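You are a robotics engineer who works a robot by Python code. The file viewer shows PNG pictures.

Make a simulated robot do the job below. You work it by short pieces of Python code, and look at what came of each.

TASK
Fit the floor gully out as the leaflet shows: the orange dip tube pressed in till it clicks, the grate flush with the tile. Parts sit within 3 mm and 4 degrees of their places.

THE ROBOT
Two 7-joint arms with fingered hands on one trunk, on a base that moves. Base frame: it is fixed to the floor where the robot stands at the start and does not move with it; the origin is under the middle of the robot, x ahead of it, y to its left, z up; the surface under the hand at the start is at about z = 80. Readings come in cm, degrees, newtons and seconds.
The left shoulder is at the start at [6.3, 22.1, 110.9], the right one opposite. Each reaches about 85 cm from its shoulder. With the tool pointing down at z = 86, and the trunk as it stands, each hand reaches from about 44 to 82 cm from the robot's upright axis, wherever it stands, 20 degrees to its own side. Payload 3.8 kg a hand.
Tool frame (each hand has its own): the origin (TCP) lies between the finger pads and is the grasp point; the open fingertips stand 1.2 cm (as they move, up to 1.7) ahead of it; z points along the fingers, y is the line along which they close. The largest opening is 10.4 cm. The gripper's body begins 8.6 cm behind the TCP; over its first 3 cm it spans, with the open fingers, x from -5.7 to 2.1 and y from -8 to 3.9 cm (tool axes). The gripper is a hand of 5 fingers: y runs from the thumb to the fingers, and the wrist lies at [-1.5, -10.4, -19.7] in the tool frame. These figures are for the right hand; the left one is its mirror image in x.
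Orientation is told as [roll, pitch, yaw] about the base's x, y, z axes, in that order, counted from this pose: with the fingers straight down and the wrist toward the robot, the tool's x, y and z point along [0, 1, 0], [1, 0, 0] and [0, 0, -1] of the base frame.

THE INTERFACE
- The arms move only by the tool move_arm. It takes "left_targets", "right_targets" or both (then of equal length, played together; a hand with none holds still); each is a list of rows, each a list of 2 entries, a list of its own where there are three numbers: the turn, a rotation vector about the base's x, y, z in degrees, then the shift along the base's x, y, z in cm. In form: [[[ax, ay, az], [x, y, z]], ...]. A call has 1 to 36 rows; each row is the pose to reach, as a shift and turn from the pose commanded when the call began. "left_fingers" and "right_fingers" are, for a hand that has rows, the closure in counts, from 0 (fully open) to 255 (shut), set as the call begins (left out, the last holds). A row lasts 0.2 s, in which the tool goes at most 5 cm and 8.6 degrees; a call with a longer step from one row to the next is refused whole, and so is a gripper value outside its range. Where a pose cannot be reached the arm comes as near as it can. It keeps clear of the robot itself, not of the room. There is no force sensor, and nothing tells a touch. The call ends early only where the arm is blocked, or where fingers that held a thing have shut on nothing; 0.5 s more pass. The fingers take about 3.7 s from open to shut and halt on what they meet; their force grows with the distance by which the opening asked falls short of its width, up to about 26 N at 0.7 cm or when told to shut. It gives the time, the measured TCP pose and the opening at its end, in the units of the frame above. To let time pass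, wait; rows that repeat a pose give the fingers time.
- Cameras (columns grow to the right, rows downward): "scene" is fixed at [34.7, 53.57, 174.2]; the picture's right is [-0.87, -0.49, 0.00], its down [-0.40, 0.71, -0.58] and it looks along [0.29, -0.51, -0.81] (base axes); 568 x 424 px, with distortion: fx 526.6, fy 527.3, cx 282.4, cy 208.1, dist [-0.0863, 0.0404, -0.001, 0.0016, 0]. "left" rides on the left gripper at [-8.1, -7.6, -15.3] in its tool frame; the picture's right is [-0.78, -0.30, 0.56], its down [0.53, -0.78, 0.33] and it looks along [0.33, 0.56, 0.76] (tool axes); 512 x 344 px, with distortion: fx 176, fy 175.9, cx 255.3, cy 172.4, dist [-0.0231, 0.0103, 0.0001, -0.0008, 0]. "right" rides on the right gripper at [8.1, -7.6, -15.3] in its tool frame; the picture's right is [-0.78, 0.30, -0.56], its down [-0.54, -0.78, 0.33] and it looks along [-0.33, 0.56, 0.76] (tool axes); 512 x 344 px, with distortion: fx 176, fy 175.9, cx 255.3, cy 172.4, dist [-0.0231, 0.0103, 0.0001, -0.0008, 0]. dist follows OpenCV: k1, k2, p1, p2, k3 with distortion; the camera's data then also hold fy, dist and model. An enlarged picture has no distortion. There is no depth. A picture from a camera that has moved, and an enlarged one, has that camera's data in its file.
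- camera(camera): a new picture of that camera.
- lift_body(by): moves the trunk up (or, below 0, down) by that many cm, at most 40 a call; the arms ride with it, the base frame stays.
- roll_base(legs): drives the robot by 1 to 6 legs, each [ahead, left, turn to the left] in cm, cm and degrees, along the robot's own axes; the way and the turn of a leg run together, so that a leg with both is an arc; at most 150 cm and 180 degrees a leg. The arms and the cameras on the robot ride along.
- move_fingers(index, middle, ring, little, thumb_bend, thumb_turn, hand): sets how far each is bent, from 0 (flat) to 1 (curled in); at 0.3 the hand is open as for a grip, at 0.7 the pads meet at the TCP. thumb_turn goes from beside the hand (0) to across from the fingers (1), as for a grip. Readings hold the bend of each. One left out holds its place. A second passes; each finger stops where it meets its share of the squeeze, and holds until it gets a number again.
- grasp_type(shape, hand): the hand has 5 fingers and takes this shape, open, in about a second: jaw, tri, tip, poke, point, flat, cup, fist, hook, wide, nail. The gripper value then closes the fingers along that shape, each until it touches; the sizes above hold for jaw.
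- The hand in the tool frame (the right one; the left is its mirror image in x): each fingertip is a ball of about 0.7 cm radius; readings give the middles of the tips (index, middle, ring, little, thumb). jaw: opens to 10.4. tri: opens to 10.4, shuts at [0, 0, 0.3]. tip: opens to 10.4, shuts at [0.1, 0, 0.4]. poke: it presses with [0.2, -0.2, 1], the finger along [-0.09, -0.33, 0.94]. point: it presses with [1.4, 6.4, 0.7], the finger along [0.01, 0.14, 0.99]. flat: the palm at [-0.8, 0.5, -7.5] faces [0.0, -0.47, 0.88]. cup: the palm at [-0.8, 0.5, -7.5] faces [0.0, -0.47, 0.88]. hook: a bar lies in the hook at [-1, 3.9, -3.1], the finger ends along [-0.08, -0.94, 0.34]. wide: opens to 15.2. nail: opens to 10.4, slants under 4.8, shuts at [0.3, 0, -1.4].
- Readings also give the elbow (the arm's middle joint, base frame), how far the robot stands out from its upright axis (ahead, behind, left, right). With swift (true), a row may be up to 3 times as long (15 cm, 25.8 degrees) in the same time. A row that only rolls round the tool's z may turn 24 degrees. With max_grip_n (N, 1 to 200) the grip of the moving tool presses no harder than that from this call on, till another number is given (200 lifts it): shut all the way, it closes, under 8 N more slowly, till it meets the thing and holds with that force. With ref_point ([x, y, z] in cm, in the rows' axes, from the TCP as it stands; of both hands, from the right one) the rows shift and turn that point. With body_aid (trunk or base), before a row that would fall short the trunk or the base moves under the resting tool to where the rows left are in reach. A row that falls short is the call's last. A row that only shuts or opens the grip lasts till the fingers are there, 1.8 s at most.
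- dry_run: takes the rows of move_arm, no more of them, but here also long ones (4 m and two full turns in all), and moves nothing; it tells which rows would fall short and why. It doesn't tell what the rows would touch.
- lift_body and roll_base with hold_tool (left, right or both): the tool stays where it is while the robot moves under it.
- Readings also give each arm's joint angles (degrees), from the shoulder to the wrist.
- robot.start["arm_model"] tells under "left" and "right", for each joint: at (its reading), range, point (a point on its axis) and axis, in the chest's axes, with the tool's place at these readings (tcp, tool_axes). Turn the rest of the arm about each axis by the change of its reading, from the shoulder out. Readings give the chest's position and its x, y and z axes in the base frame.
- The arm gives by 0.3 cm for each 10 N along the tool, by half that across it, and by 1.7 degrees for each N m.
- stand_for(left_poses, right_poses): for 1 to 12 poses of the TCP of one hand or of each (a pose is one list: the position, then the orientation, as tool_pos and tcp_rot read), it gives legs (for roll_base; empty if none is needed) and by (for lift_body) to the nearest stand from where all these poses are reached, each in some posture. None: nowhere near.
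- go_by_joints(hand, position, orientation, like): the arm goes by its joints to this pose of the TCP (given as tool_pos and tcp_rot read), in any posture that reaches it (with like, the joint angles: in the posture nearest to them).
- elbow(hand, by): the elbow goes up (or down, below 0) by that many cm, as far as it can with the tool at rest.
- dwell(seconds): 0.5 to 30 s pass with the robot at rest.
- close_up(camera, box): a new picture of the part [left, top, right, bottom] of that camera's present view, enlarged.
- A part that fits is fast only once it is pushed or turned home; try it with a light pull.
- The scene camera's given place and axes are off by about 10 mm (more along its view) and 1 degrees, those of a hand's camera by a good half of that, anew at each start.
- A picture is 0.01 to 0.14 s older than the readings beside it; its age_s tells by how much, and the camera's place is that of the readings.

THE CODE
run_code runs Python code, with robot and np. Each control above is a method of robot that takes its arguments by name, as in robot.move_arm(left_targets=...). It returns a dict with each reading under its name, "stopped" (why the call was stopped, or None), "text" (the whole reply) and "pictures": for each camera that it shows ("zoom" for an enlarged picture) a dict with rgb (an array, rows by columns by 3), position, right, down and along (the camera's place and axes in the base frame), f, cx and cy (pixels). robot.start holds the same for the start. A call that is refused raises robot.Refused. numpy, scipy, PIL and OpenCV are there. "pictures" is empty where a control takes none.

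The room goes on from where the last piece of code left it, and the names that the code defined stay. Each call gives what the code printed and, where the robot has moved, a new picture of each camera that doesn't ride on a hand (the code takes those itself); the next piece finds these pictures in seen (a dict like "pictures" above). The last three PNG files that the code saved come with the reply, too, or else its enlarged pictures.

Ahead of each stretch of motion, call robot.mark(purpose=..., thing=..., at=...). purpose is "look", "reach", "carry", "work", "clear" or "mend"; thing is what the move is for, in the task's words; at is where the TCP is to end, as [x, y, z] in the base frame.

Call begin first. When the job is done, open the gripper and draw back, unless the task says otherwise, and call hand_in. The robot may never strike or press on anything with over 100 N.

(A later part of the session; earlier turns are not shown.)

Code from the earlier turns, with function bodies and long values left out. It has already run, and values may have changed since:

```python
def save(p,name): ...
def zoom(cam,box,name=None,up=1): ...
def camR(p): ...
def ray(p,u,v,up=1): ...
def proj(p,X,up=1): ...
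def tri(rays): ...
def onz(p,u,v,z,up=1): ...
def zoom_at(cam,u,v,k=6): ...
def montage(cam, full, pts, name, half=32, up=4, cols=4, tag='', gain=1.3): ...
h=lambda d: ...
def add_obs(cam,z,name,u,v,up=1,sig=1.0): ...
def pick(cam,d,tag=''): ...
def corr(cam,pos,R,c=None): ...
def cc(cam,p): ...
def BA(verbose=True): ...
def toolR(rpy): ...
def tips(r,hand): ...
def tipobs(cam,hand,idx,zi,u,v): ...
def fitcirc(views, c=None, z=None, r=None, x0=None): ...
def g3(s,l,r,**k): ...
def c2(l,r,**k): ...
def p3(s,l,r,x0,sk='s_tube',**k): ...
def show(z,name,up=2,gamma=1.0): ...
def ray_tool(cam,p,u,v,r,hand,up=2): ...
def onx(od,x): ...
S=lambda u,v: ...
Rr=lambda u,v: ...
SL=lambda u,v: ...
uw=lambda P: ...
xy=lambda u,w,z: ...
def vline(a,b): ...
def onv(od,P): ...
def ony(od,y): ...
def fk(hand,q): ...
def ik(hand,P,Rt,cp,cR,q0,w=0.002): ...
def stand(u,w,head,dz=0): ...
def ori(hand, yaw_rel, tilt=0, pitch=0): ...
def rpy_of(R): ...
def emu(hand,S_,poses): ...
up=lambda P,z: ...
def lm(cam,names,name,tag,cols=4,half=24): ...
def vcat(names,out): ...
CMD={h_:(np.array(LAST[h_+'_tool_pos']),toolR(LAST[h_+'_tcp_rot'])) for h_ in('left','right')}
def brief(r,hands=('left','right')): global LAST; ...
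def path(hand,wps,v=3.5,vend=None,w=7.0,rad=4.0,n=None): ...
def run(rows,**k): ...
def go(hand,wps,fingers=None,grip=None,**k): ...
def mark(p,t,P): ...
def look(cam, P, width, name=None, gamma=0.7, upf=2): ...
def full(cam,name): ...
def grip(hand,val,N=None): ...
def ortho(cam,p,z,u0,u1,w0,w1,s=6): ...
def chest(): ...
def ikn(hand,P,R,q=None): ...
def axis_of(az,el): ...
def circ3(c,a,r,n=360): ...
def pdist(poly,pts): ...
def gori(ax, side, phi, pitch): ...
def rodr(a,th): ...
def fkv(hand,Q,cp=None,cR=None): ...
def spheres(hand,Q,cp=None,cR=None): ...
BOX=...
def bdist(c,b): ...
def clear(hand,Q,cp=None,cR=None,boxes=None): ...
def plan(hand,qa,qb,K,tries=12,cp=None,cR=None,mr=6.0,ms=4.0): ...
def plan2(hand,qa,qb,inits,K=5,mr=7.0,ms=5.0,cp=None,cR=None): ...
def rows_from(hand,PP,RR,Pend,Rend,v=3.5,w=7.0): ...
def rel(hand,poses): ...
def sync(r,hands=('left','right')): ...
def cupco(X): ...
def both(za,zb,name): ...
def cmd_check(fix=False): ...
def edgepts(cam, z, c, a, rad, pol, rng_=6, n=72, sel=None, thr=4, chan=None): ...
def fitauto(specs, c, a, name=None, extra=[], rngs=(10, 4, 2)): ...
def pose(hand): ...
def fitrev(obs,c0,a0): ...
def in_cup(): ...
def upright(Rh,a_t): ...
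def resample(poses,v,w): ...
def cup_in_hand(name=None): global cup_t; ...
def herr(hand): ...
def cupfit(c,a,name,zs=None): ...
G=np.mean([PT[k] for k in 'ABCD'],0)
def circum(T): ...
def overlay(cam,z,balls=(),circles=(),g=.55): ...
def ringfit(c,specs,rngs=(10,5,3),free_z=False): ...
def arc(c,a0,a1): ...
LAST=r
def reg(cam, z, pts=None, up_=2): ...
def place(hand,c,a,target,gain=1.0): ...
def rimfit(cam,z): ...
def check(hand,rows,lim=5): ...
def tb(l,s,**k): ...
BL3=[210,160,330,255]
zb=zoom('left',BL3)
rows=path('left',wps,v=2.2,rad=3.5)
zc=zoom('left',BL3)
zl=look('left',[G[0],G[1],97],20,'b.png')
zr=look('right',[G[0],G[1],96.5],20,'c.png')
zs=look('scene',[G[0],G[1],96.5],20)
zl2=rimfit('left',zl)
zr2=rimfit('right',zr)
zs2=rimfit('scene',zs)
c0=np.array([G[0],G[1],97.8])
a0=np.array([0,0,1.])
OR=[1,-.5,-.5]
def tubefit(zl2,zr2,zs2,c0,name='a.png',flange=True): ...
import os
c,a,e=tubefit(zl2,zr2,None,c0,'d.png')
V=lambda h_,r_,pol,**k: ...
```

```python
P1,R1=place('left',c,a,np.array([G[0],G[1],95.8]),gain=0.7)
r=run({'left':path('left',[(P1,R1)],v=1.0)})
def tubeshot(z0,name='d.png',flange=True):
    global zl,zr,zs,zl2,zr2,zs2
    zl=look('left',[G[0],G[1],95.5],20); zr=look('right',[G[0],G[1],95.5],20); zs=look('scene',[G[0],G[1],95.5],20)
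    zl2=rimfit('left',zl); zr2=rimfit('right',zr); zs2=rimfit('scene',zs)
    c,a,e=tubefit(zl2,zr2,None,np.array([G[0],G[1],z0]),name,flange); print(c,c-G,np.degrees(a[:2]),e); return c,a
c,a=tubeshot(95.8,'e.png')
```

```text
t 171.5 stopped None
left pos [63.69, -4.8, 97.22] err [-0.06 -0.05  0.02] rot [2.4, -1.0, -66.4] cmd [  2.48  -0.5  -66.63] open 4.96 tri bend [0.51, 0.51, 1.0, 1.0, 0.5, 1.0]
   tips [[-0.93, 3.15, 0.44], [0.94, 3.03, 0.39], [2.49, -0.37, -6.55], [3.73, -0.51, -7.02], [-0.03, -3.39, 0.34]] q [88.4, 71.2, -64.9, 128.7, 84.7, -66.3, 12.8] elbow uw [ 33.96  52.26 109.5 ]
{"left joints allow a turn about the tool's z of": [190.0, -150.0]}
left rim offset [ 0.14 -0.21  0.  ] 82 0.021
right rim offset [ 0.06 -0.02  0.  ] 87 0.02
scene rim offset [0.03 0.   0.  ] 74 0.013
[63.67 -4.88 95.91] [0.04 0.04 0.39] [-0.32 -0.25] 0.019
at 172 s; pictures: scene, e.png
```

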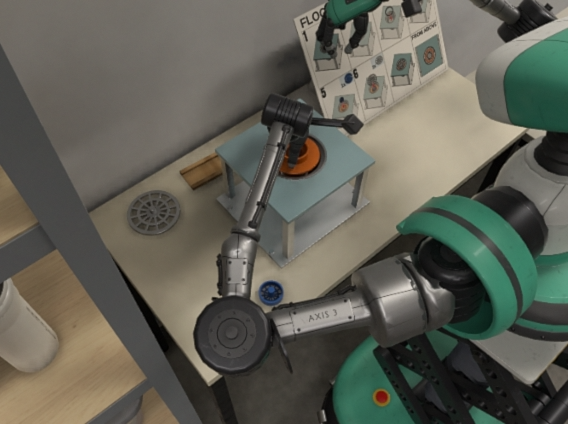

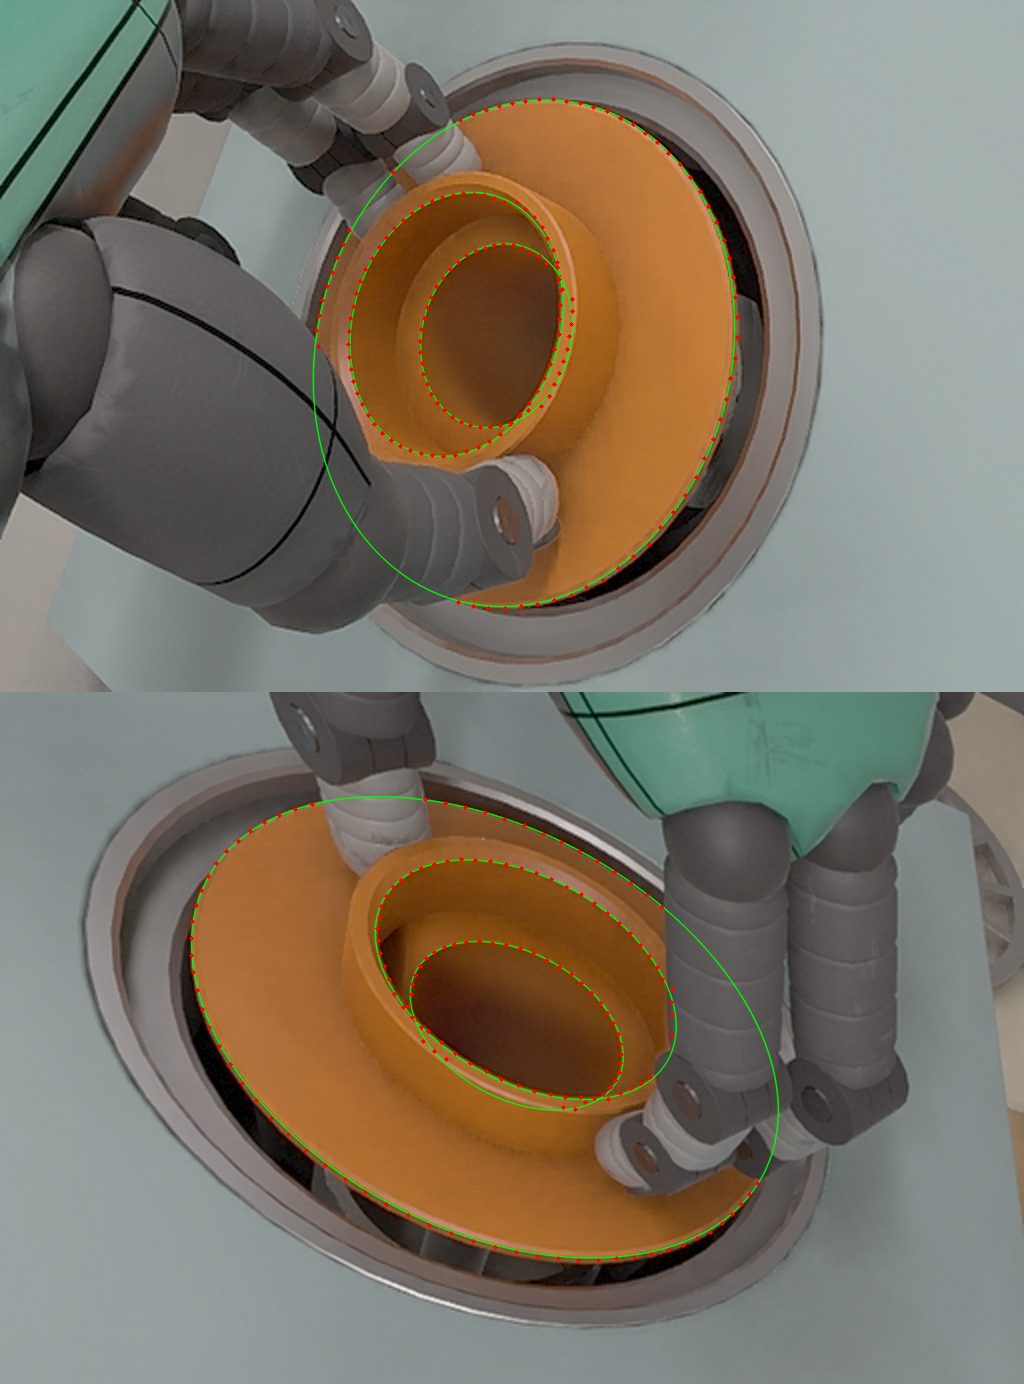

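```python
za=zoom('left',BL3)
P1=CMD['left'][0]+np.array([-0.04,-0.04,-1.65])
r=run({'left':path('left',[(P1,None)],v=0.6)})
zc=zoom('left',BL3); both(za,zc,'a.png')
c,a=tubeshot(94.3,'e.png')
print(tips(LAST,'left'))
```

```text
t 173.1 stopped None
left pos [63.64, -4.93, 95.5] err [-0.07 -0.14 -0.05] rot [2.4, -0.9, -66.4] cmd [  2.48  -0.5  -66.63] open 4.98 tri bend [0.5, 0.51, 1.0, 1.0, 0.5, 1.0]
   tips [[-0.93, 3.15, 0.44], [0.94, 3.03, 0.39], [2.49, -0.37, -6.55], [3.73, -0.51, -7.02], [-0.03, -3.39, 0.34]] q [86.4, 71.7, -66.0, 129.3, 82.5, -64.3, 12.9] elbow uw [ 33.67  52.02 108.94]
{"left joints allow a turn about the tool's z of": [190.0, -150.0]}
left rim offset [0.11 0.   0.  ] 72 0.019
right rim offset [ 0.05 -0.02  0.  ] 81 0.019
scene rim offset [0.03 0.   0.  ] 76 0.016
[63.65 -4.91 94.23] [ 0.02  0.02 -1.3 ] [-1.91 -1.32] 0.017
[[ 64.07  -8.19  95.07]
 [ 65.73  -7.33  95.2 ]
 [ 65.48  -3.61 102.14]
 [ 66.54  -2.99 102.66]
 [ 62.27  -1.84  95.11]]
at 173 s; pictures: scene, a.png, e.png
```

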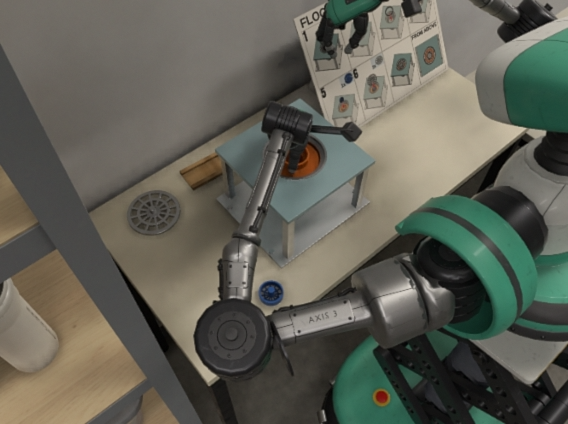

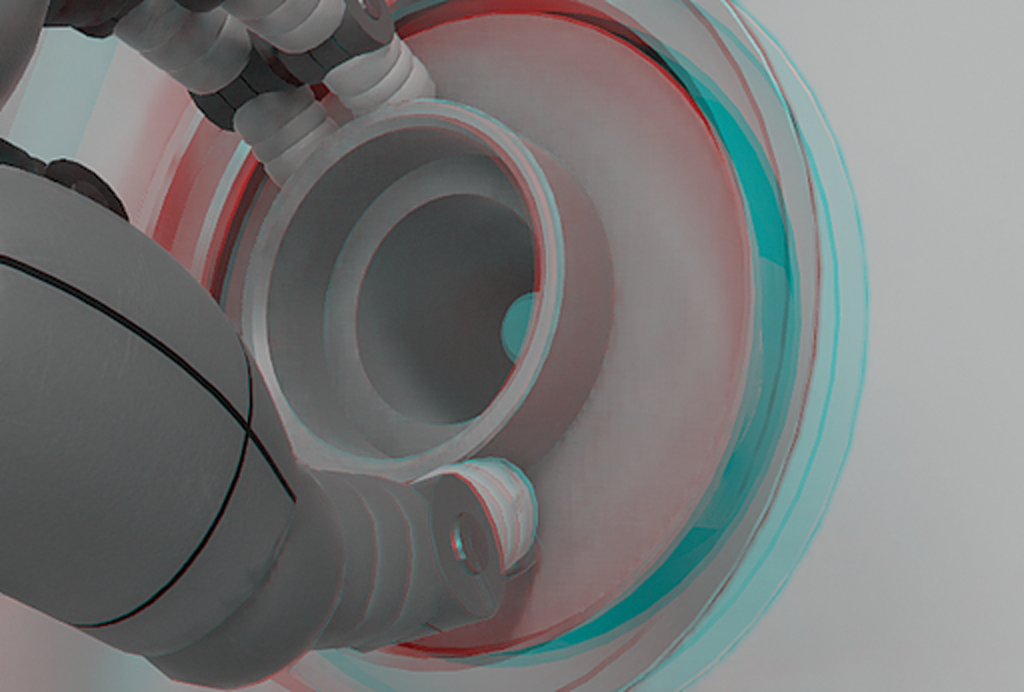

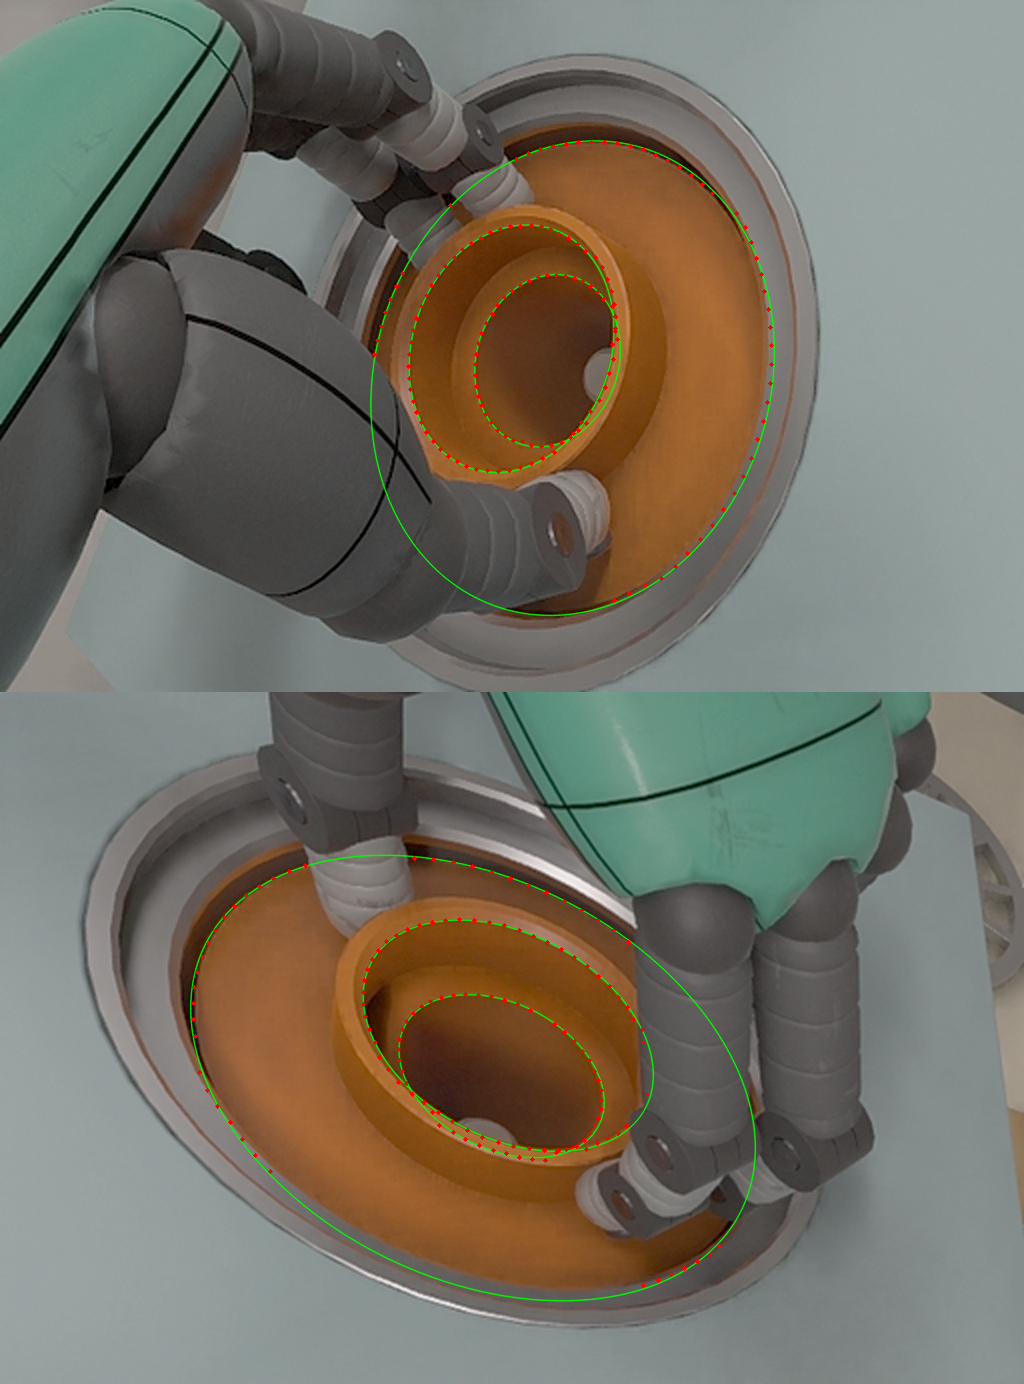

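```python
T=tips(LAST,'left')
z1=look('right',T[1]+[0.3,-1,0.5],9,'a.png',gamma=.55); z2=look('left',T[1]+[0.3,-1,0.5],9,'b.png',gamma=.55); z3=look('scene',[G[0],G[1],96],16,'c.png',gamma=.55)
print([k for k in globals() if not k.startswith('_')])
```

```text
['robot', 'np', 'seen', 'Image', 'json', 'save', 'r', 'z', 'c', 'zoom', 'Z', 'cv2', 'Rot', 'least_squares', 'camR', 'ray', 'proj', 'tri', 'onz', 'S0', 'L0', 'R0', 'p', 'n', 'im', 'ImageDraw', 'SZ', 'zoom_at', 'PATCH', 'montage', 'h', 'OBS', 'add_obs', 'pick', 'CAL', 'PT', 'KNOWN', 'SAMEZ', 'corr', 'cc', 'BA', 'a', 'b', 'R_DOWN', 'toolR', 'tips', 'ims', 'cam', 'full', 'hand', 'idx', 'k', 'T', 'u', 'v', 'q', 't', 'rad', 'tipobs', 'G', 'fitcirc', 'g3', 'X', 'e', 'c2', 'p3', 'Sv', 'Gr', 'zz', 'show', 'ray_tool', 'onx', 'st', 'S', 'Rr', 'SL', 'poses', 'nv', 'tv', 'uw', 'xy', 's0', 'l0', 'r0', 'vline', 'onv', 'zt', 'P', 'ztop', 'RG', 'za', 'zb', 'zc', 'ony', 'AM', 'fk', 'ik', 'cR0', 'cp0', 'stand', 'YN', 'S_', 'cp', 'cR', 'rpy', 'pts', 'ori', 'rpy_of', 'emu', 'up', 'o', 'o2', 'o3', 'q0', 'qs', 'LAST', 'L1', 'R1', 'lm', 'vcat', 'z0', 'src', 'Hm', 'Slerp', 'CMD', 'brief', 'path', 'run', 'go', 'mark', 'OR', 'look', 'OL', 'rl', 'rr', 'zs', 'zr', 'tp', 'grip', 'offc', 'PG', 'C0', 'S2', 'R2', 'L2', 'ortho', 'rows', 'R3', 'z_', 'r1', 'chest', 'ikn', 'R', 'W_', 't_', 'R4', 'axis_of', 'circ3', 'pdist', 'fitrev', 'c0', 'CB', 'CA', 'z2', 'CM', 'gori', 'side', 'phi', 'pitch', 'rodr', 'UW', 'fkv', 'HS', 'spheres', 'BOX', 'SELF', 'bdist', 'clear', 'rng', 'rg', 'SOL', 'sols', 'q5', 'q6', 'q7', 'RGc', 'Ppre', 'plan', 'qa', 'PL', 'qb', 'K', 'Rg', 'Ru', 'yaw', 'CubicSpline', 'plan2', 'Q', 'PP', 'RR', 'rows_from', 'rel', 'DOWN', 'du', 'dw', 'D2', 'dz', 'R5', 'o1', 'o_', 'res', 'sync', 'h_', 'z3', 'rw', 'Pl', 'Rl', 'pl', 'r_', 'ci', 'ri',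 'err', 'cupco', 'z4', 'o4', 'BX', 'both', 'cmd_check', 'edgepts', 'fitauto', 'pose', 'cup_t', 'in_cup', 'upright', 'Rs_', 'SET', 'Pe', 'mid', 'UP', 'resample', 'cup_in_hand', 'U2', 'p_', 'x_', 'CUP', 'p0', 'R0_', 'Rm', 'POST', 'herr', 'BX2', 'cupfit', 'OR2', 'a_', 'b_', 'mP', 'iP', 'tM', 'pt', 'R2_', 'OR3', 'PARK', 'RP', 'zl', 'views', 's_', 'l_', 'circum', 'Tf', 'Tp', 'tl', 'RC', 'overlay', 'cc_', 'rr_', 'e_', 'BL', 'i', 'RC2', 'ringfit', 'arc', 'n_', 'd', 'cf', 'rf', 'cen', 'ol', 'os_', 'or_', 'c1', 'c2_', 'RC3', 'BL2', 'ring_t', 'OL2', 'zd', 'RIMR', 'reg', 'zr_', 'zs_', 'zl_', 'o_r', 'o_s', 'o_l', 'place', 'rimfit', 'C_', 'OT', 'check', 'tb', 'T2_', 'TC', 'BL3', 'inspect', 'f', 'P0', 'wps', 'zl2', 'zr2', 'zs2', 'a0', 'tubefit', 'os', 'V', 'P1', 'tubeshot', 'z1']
at 173 s; pictures: a.png, b.png, c.png
```

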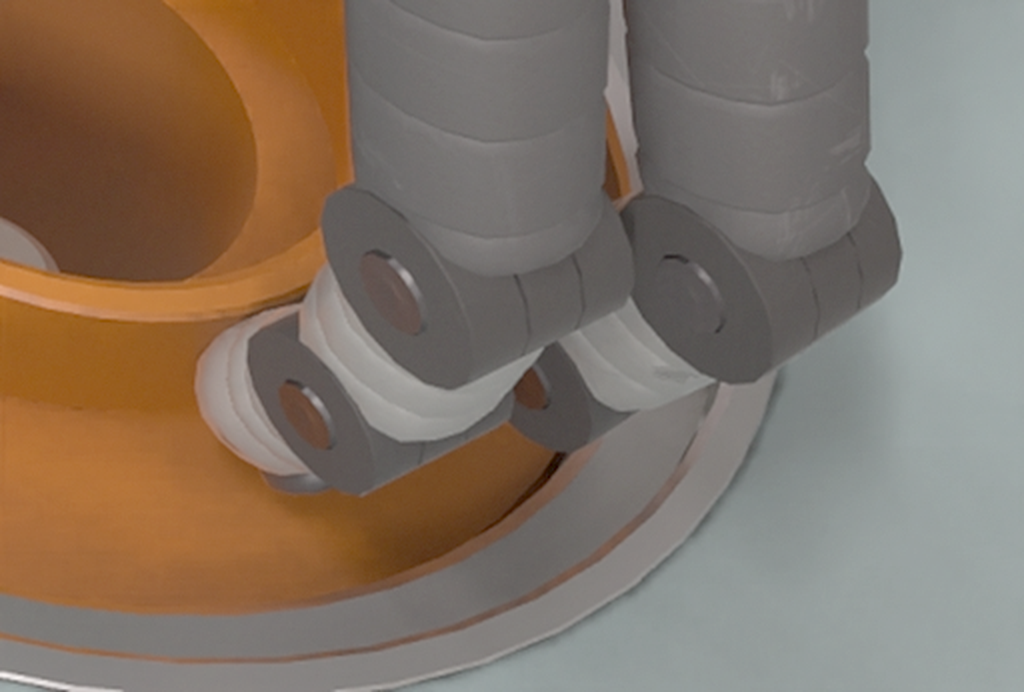

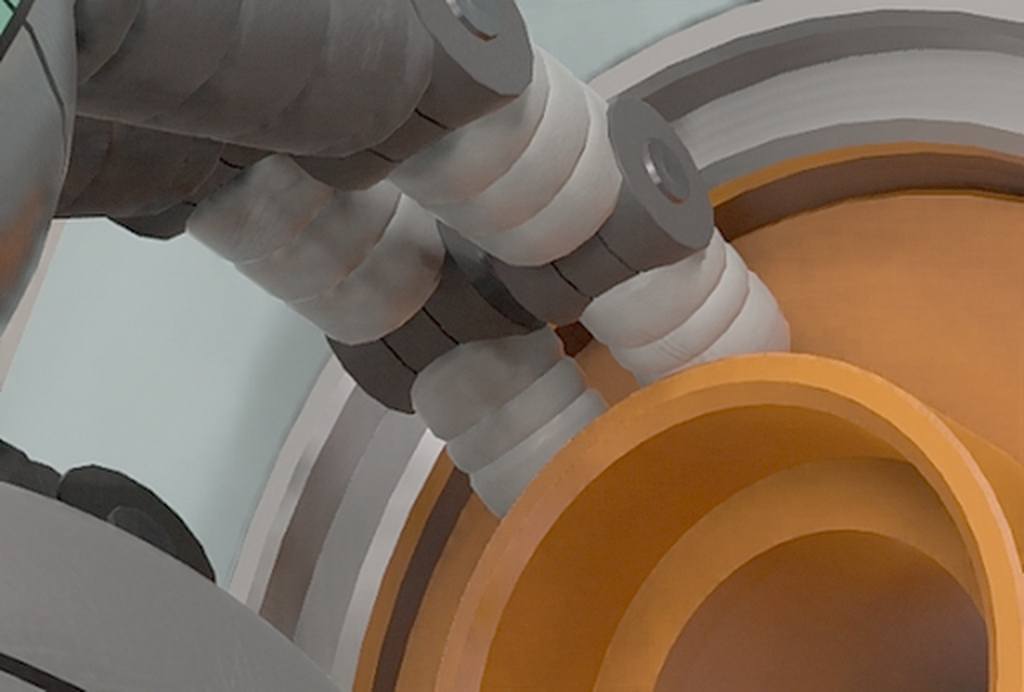

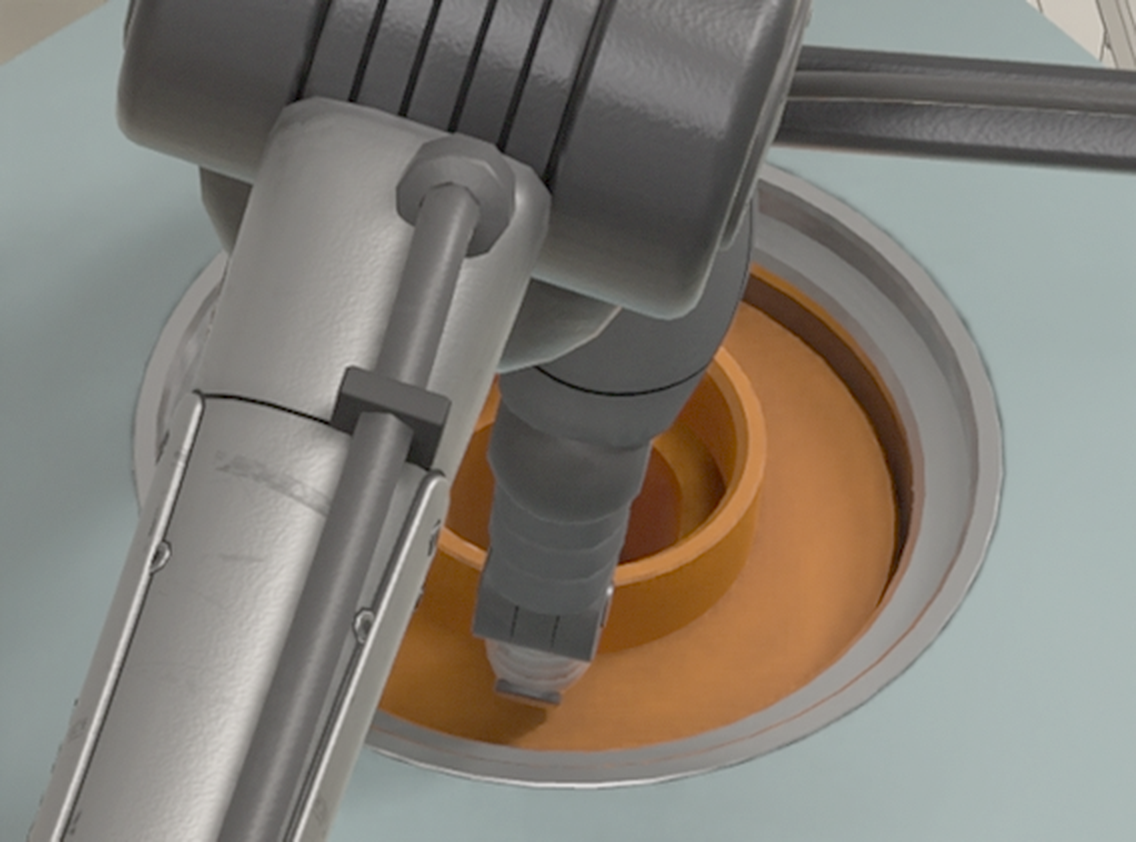

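```python
def tri2(obs):
    rs=[ray(cc(cam,z),u,v,2) for cam,z,u,v in obs]
    A=sum(np.eye(3)-np.outer(d,d)/(d@d) for o,d in rs);b=sum((np.eye(3)-np.outer(d,d)/(d@d))@o for o,d in rs);X=np.linalg.solve(A,b)
    return X,[round(float(np.linalg.norm(np.cross(X-o,d/np.linalg.norm(d)))),2) for o,d in rs]
Pm=np.array(LAST['left_tool_pos']);Rm=toolR(LAST['left_tcp_rot'])
for nm,o in (('DIP',[('right',z1,305,415),('left',z2,670,170)]),('PIP',[('right',z1,391,292),('left',z2,474,2)])):
    X,e=tri2(o);print(nm,X,e,Rm.T@(X-Pm),np.linalg.norm(X[:2]-G[:2]))
# thumb IP pin from the left picture, on plane tool x=-0.95
def ontx(cam,z,u,v,x):
    o,d=ray(cc(cam,z),u,v,2);o=Rm.T@(o-Pm);d=Rm.T@d;return o+d*(x-o[0])/d[0]
print('IP',tri2([('left',zl,558,531),('right',zr,292,797-692)]),Rm.T@(tri2([('left',zl,558,531),('right',zr,292,797-692)])[0]-Pm))
```

```text
DIP [63.65 -9.12 96.52] [0.02, 0.02] [-1.63  3.86 -1.03] 4.191114254585625
PIP [63.53 -9.48 99.02] [0.02, 0.02] [-1.77  4.18 -3.53] 4.547662698460218
IP (array([61.23, -1.42, 97.3 ]), [0.01, 0.01]) [-0.72 -4.15 -1.9 ]
at 173 s; pictures: none, as the robot has not moved
```

```python
oL=np.array(zl2['position'])-np.array(zl['position']);oR=np.array(zr2['position'])-np.array(zr['position'])
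def sh(z,o): z=dict(z);z['position']=np.array(z['position'])+o;return z
print(np.array(z1['position'])-zr['position'],np.array(z2['position'])-zl['position'])
z1r=sh(z1,oR);z2r=sh(z2,oL)
Gt=lambda X:(Rm.T@(X-np.array([G[0],G[1],X[2]])))[:2]
for nm,o in (('iDIP',[('right',z1r,305,415),('left',z2r,670,170)]),('iPIP',[('right',z1r,391,292),('left',z2r,474,2)]),('mDIP',[('right',z1r,528,380),('left',z2r,488,275)]),('IP',[('left',zl2,558,531),('right',zr2,292,797-692)])):
    X,e=tri2(o);print(nm,X,e,'tool',Rm.T@(X-Pm),'rel axis',Gt(X))
for x in (0.1,0.25): print('mPIP',ontx('right',z1r,693,295,x),'mDIP',ontx('right',z1r,528,380,x))
# outline of the index DIP face
for u,v in ((248,335),(252,380),(285,445),(335,488),(365,492),(370,455),(350,405),(300,350)): print(ontx('right',z1r,u,v,-1.55))
print(Gt(tips(LAST,'left')[0]),Gt(tips(LAST,'left')[1]),Gt(tips(LAST,'left')[4]))
```

```text
[0. 0. 0.] [0. 0. 0.]
iDIP [63.56 -9.12 96.52] [0.01, 0.01] tool [-1.71  3.82 -1.04] rel axis [-1.74  3.81]
iPIP [63.45 -9.48 99.02] [0.01, 0.01] tool [-1.85  4.14 -3.54] rel axis [-1.99  4.09]
mDIP [65.76 -8.82 96.16] [0.06, 0.06] tool [ 0.41  4.43 -0.57] rel axis [0.39 4.42]
IP [61.15 -1.42 97.29] [0.02, 0.02] tool [-0.79 -4.19 -1.89] rel axis [-0.86 -4.21]
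mPIP [ 0.1   5.36 -3.58] mDIP [ 0.1   4.53 -0.95]
mPIP [ 0.25  5.31 -3.36] mDIP [ 0.25  4.47 -0.72]
[-1.55  3.11 -1.09]
[-1.55  3.26 -0.6 ]
[-1.55  3.69 -0.18]
[-1.55  4.19 -0.22]
[-1.55  4.42 -0.52]
[-1.55  4.34 -1.03]
[-1.55  4.04 -1.4 ]
[-1.55  3.53 -1.48]
[-0.9   3.16] [0.96 3.04] [-0.   -3.38]
at 173 s; pictures: none, as the robot has not moved
```

```python
P1=CMD['left'][0]+np.array([-0.03,0,-0.42])
mark('carry','orange dip tube',P1)
r=run({'left':path('left',[(P1,None)],n=2)})
r=grip('left',113)
def tubeshot(z0,name='d.png',flange=True):
    global zl,zr,zs,zl2,zr2,zs2
    zl=look('left',[G[0],G[1],94.5],20); zr=look('right',[G[0],G[1],94.5],20); zs=look('scene',[G[0],G[1],94.5],20)
    zl2=rimfit('left',zl); zr2=rimfit('right',zr); zs2=rimfit('scene',zs)
    if z0 is None: show(zl,'a.png',2,.6);show(zr,'b.png',2,.6);return
    c,a,e=tubefit(zl2,zr2,None,np.array([G[0],G[1],z0]),name,flange); print(c,c-G,np.degrees(a[:2]),e); return c,a
tubeshot(None)
```

```text
t 173.7 stopped None
left pos [63.74, -4.87, 95.17] err [ 0.06 -0.08  0.04] rot [2.4, -1.0, -66.4] cmd [  2.48  -0.5  -66.63] open 4.98 tri bend [0.5, 0.51, 1.0, 1.0, 0.5, 1.0]
   tips [[-0.93, 3.15, 0.44], [0.94, 3.03, 0.39], [2.49, -0.37, -6.55], [3.73, -0.51, -7.02], [-0.03, -3.39, 0.34]] q [85.9, 71.9, -66.2, 129.4, 82.1, -63.8, 12.9] elbow uw [ 33.93  52.52 108.87]
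{"left joints allow a turn about the tool's z of": [190.0, -170.0]}
t 175.1 stopped None
left pos [63.74, -4.86, 95.2] err [ 0.06 -0.07  0.07] rot [2.4, -1.0, -66.4] cmd [  2.48  -0.5  -66.63] open 5.82 tri bend [0.47, 0.47, 0.97, 0.98, 0.48, 1.0]
   tips [[-0.88, 3.57, 0.43], [0.84, 3.68, 0.45], [2.48, -0.74, -5.75], [3.73, -0.62, -6.44], [0.0, -3.74, 0.31]] q [86.0, 71.9, -66.2, 129.4, 82.1, -63.8, 12.9] elbow uw [ 33.93  52.52 108.87]
{"left joints allow a turn about the tool's z of": [190.0, -170.0]}
left rim offset [ 0.26 -0.11  0.  ] 73 0.01
right rim offset [ 0.06 -0.02  0.  ] 80 0.019
scene rim offset [0.03 0.   0.  ] 76 0.01
at 175 s; pictures: scene, a.png, b.png
```

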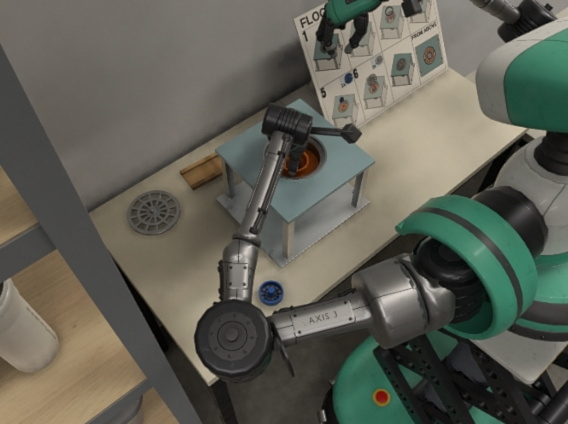

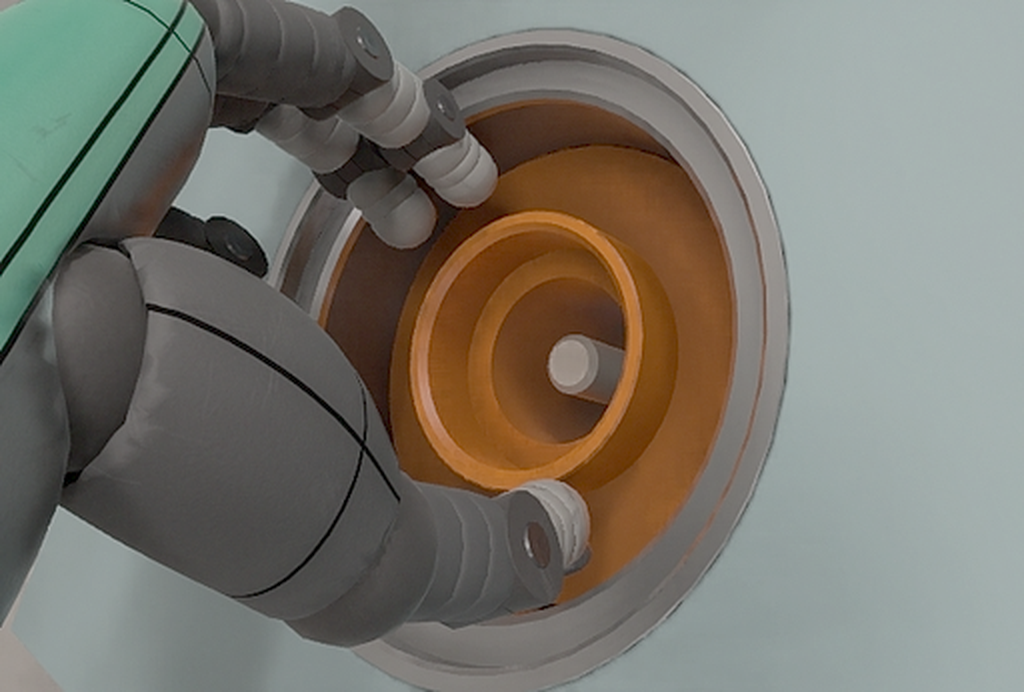

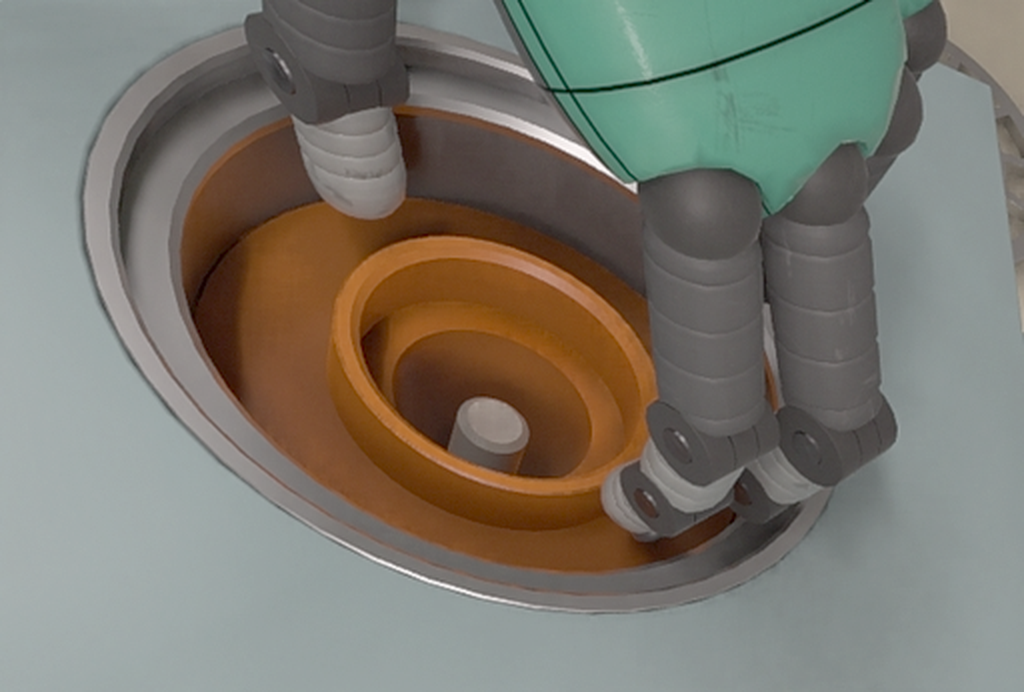

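```python
def far(cam,z,c,lim=-0.15):
    o=cc(cam,z)['position'];d=(c-o)[:2];d/=np.linalg.norm(d)
    return lambda X,p:((X-c)[:2]@d)/np.linalg.norm((X-c)[:2])>lim
def tubefit(zl2,zr2,zs2,c0,name='a.png',flange=True):
    sp=[]
    for cam,z in (('left',zl2),('right',zr2),('scene',zs2)):
        if z is None: continue
        sp.append((cam,z,1.4,2.45,1,dict(n=90,thr=1.5,sel=far(cam,z,c0,-.5))))
        sp.append((cam,z,-0.03,1.8,1,dict(n=72,thr=1.2,sel=far(cam,z,c0,-.6))))
    return fitauto(sp,c0,a0,name,rngs=(6,3,2))
c,a,e=tubefit(zl2,zr2,None,np.array([G[0],G[1],92.5]),'f.png');print(c,c-G,np.degrees(a[:2]),e)
fr=robot.camera(camera='right')['pictures']['right'];u_,v_=proj(cc('right',fr),np.array([G[0],G[1],93.2]))[0]
BR4=[int(u_-48),int(v_-32),int(u_+48),int(v_+32)]
zr0=zoom('right',BR4);show(zr0,'g.png',2,.6)
fs=robot.camera(camera='scene')['pictures']['scene'];u_,v_=proj(cc('scene',fs),np.array([G[0],G[1],94.5]))[0]
BS4=[int(u_-48),int(v_-36),int(u_+48),int(v_+36)]
zs0=zoom('scene',BS4);show(zs0,'h.png',2,.6)
print(tips(LAST,'left'))
```

```text
[63.6  -4.94 92.36] [-0.03 -0.01 -3.17] [-2.62  0.25] 0.028
[[ 64.38  -8.48  94.8 ]
 [ 66.    -7.89  94.85]
 [ 65.45  -3.19 101.04]
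 [ 66.61  -2.8  101.78]
 [ 62.26  -1.43  94.83]]
at 175 s; pictures: f.png, g.png, h.png
```

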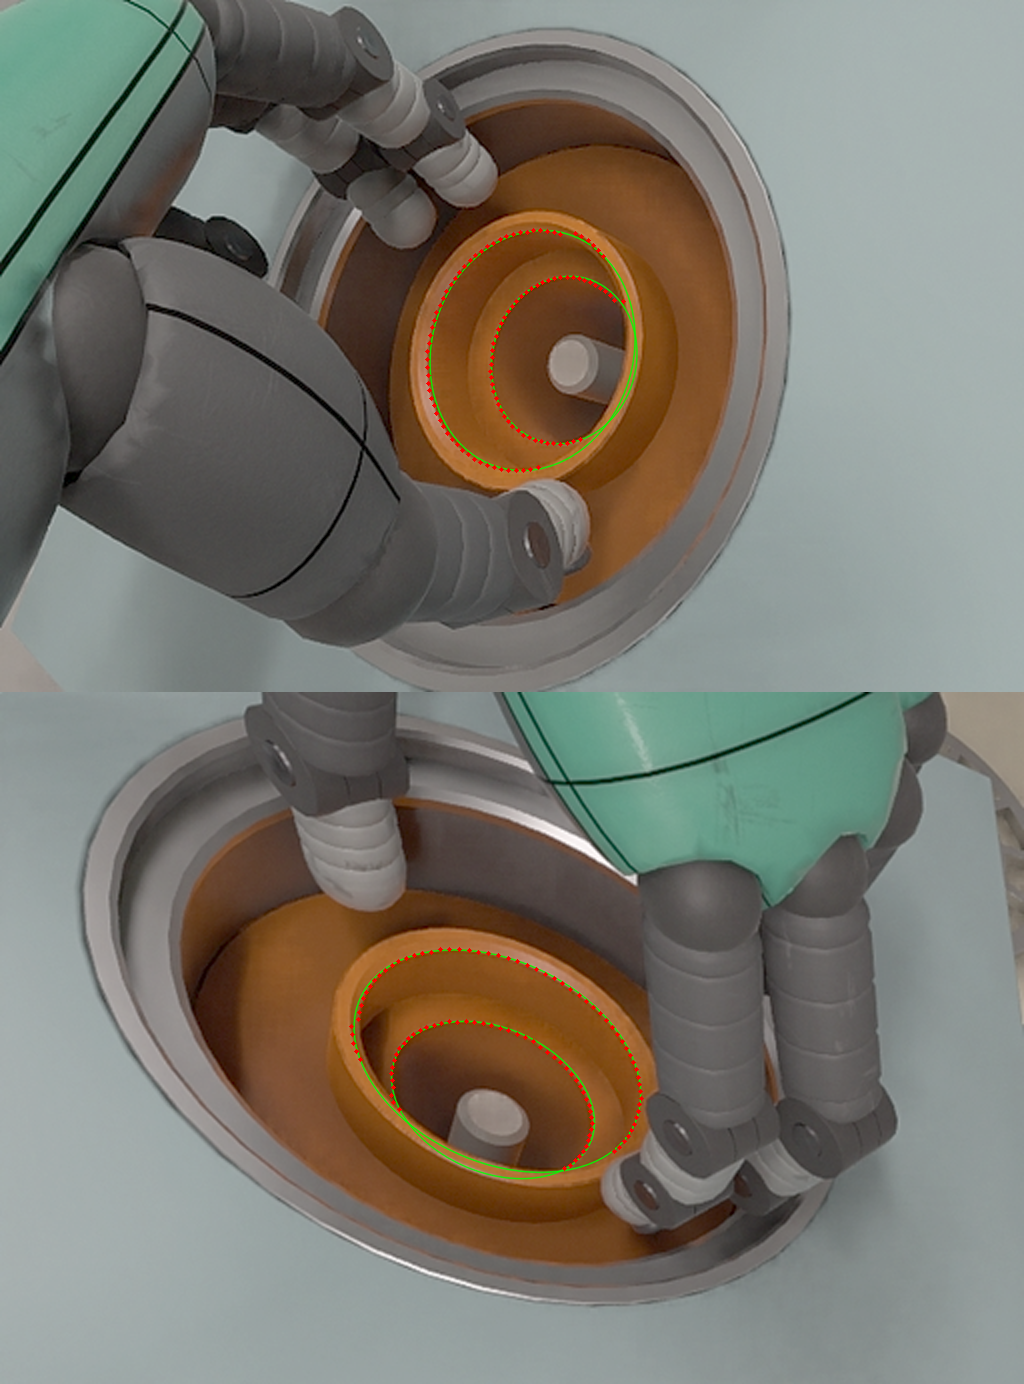

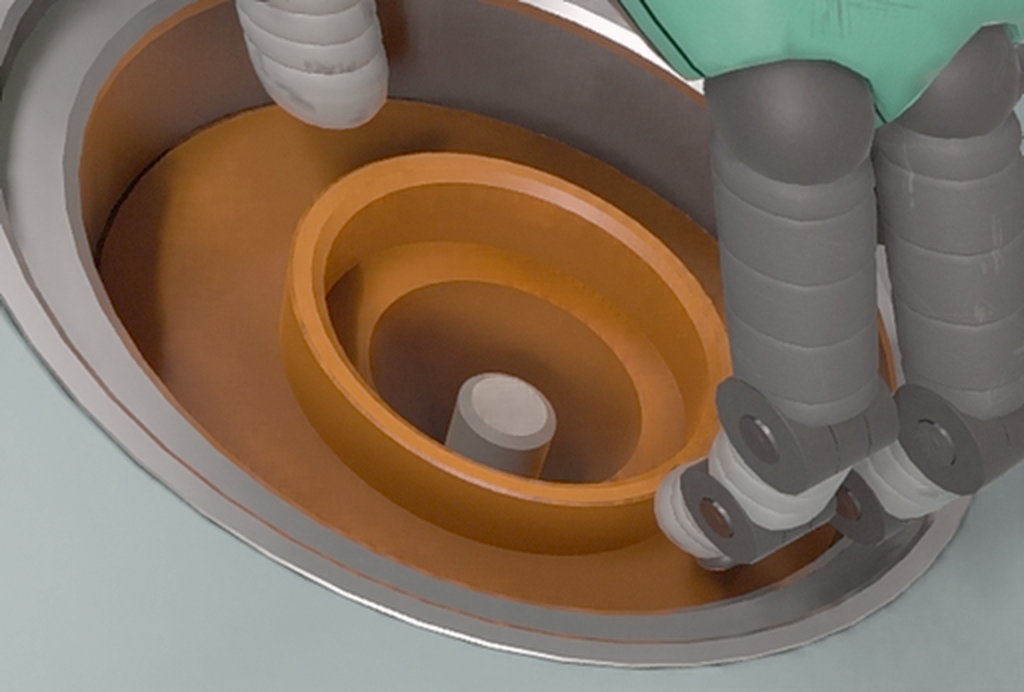

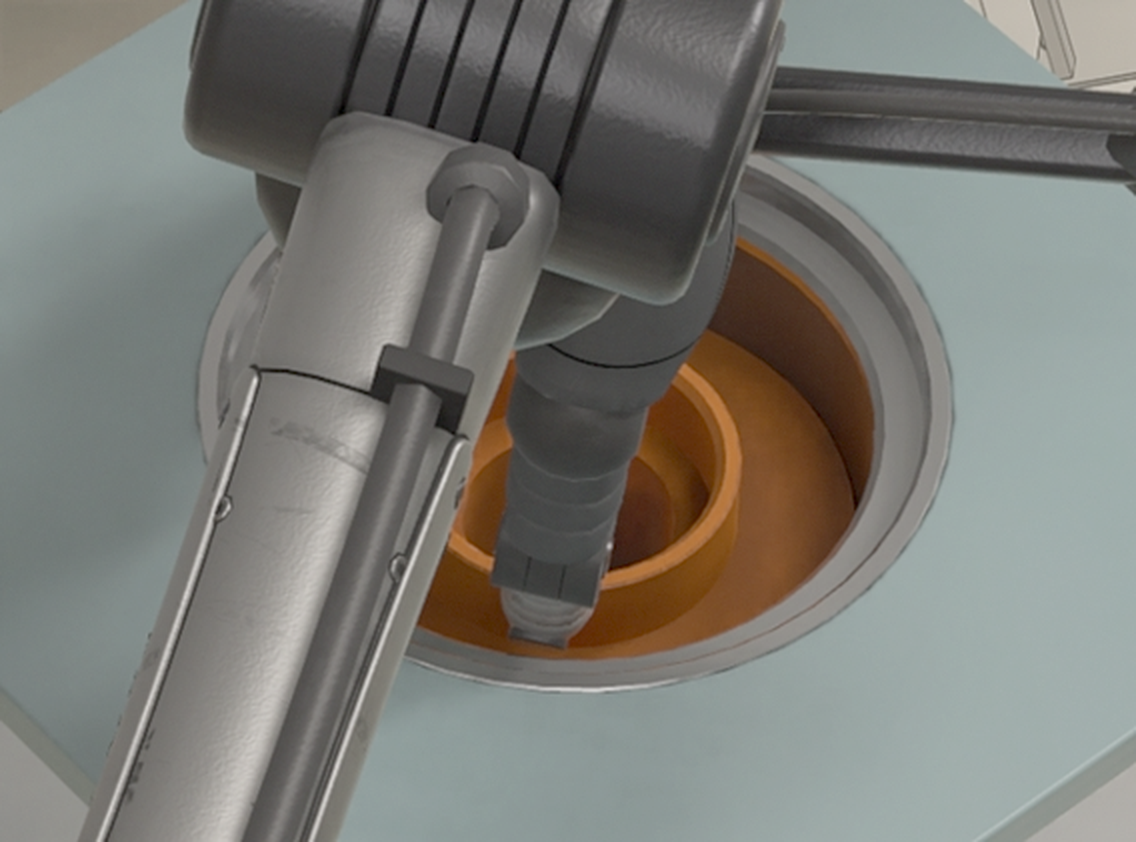

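```python
TUBE0=c.copy()
mark('work','orange dip tube',CMD['left'][0]+[0,0,-0.6])
r=grip('left',163,26)
tubeshot(None)
T=tips(LAST,'left')[[0,1,4]];print(T,np.linalg.norm(T[:,:2]-TUBE0[:2],axis=1))
ct=TUBE0+[0,0,1.5]
overlay('left',zl2,T,[(ct,2.88),(ct,2.55)]).save('a.png');overlay('right',zr2,T,[(ct,2.88),(ct,2.55)]).save('b.png')
```

```text
t 176.3 stopped None
left pos [63.74, -4.87, 95.2] err [ 0.06 -0.08  0.07] rot [2.4, -1.0, -66.4] cmd [  2.48  -0.5  -66.63] open 3.73 tri bend [0.56, 0.55, 0.95, 0.96, 0.55, 1.0]
   tips [[-0.84, 2.49, 0.37], [0.86, 2.54, 0.53], [2.49, -0.68, -5.55], [3.56, -0.81, -6.19], [-0.03, -2.75, 0.32]] q [85.9, 71.9, -66.2, 129.4, 82.1, -63.8, 12.9] elbow uw [ 33.93  52.52 108.87]
{"left joints allow a turn about the tool's z of": [190.0, -170.0]}
left rim offset [ 0.26 -0.11  0.  ] 76 0.01
right rim offset [ 0.06 -0.01  0.  ] 84 0.021
scene rim offset [ 0.03 -0.    0.  ] 76 0.009
[[63.98 -7.49 94.84]
 [65.57 -6.85 94.75]
 [62.63 -2.36 94.83]] [2.58 2.75 2.75]
at 176 s; pictures: scene, a.png, b.png
```

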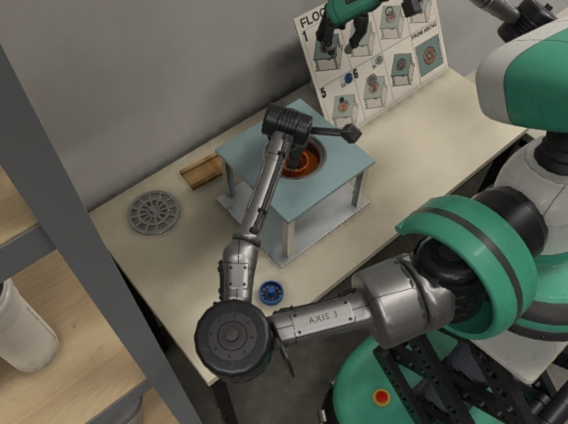

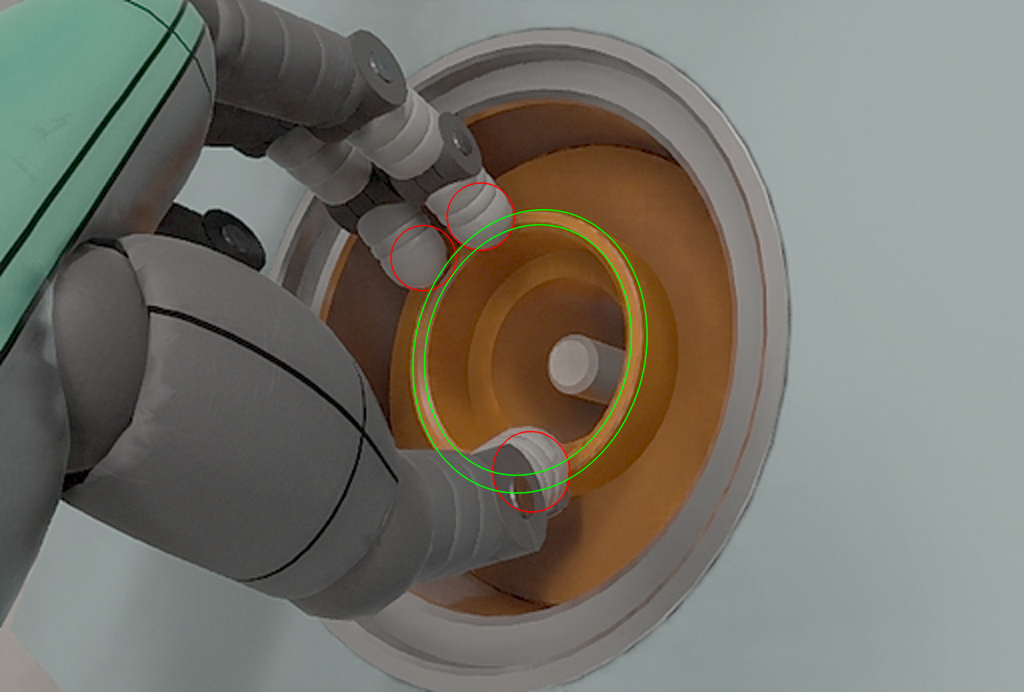

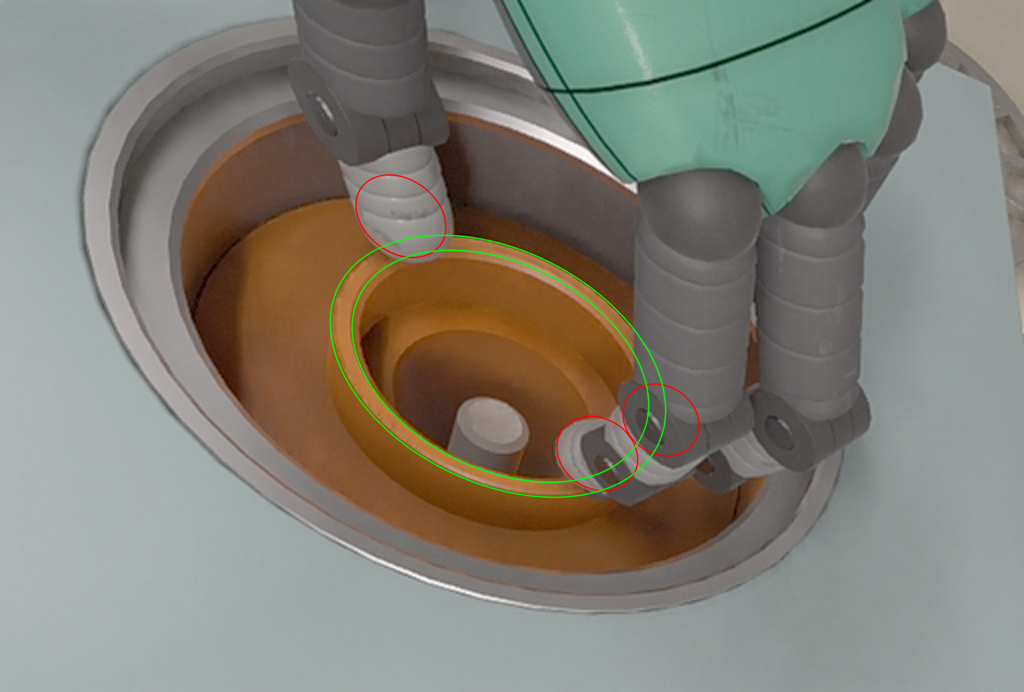

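```python
PZ0=CMD['left'][0].copy()
zr0=zoom('right',BR4);zs0=zoom('scene',BS4)
r=run({'left':path('left',[(PZ0+[-0.02,-0.04,-1.25],None)],v=0.35)})
zr1=zoom('right',BR4);zs1=zoom('scene',BS4)
tubeshot(None)
both(zr0,zr1,'b.png');both(zs0,zs1,'c.png')
T=tips(LAST,'left')[[0,1,4]];print(T,np.linalg.norm(T[:,:2]-TUBE0[:2],axis=1))
```

```text
t 178.2 stopped None
left pos [63.71, -4.92, 94.93] err [ 0.05 -0.09  1.05] rot [2.7, -1.4, -66.3] cmd [  2.48  -0.5  -66.63] open 3.9 tri bend [0.57, 0.56, 0.95, 0.96, 0.55, 1.0]
   tips [[-0.81, 2.45, 0.29], [0.78, 2.55, 0.47], [2.49, -0.68, -5.55], [3.61, -0.76, -6.14], [-0.03, -2.75, 0.32]] q [85.1, 72.1, -66.3, 129.6, 81.1, -62.7, 13.1] elbow uw [ 33.59  52.28 108.41]
{"left joints allow a turn about the tool's z of": [190.0, -170.0]}
left rim offset [ 0.09 -0.06  0.  ] 74 0.009
right rim offset [-0.01  0.09  0.  ] 86 0.018
scene rim offset [ 0.03 -0.    0.  ] 73 0.016
[[63.97 -7.49 94.66]
 [65.47 -6.94 94.56]
 [62.59 -2.42 94.54]] [2.58 2.75 2.71]
at 178 s; pictures: scene, a.png, b.png, c.png
```

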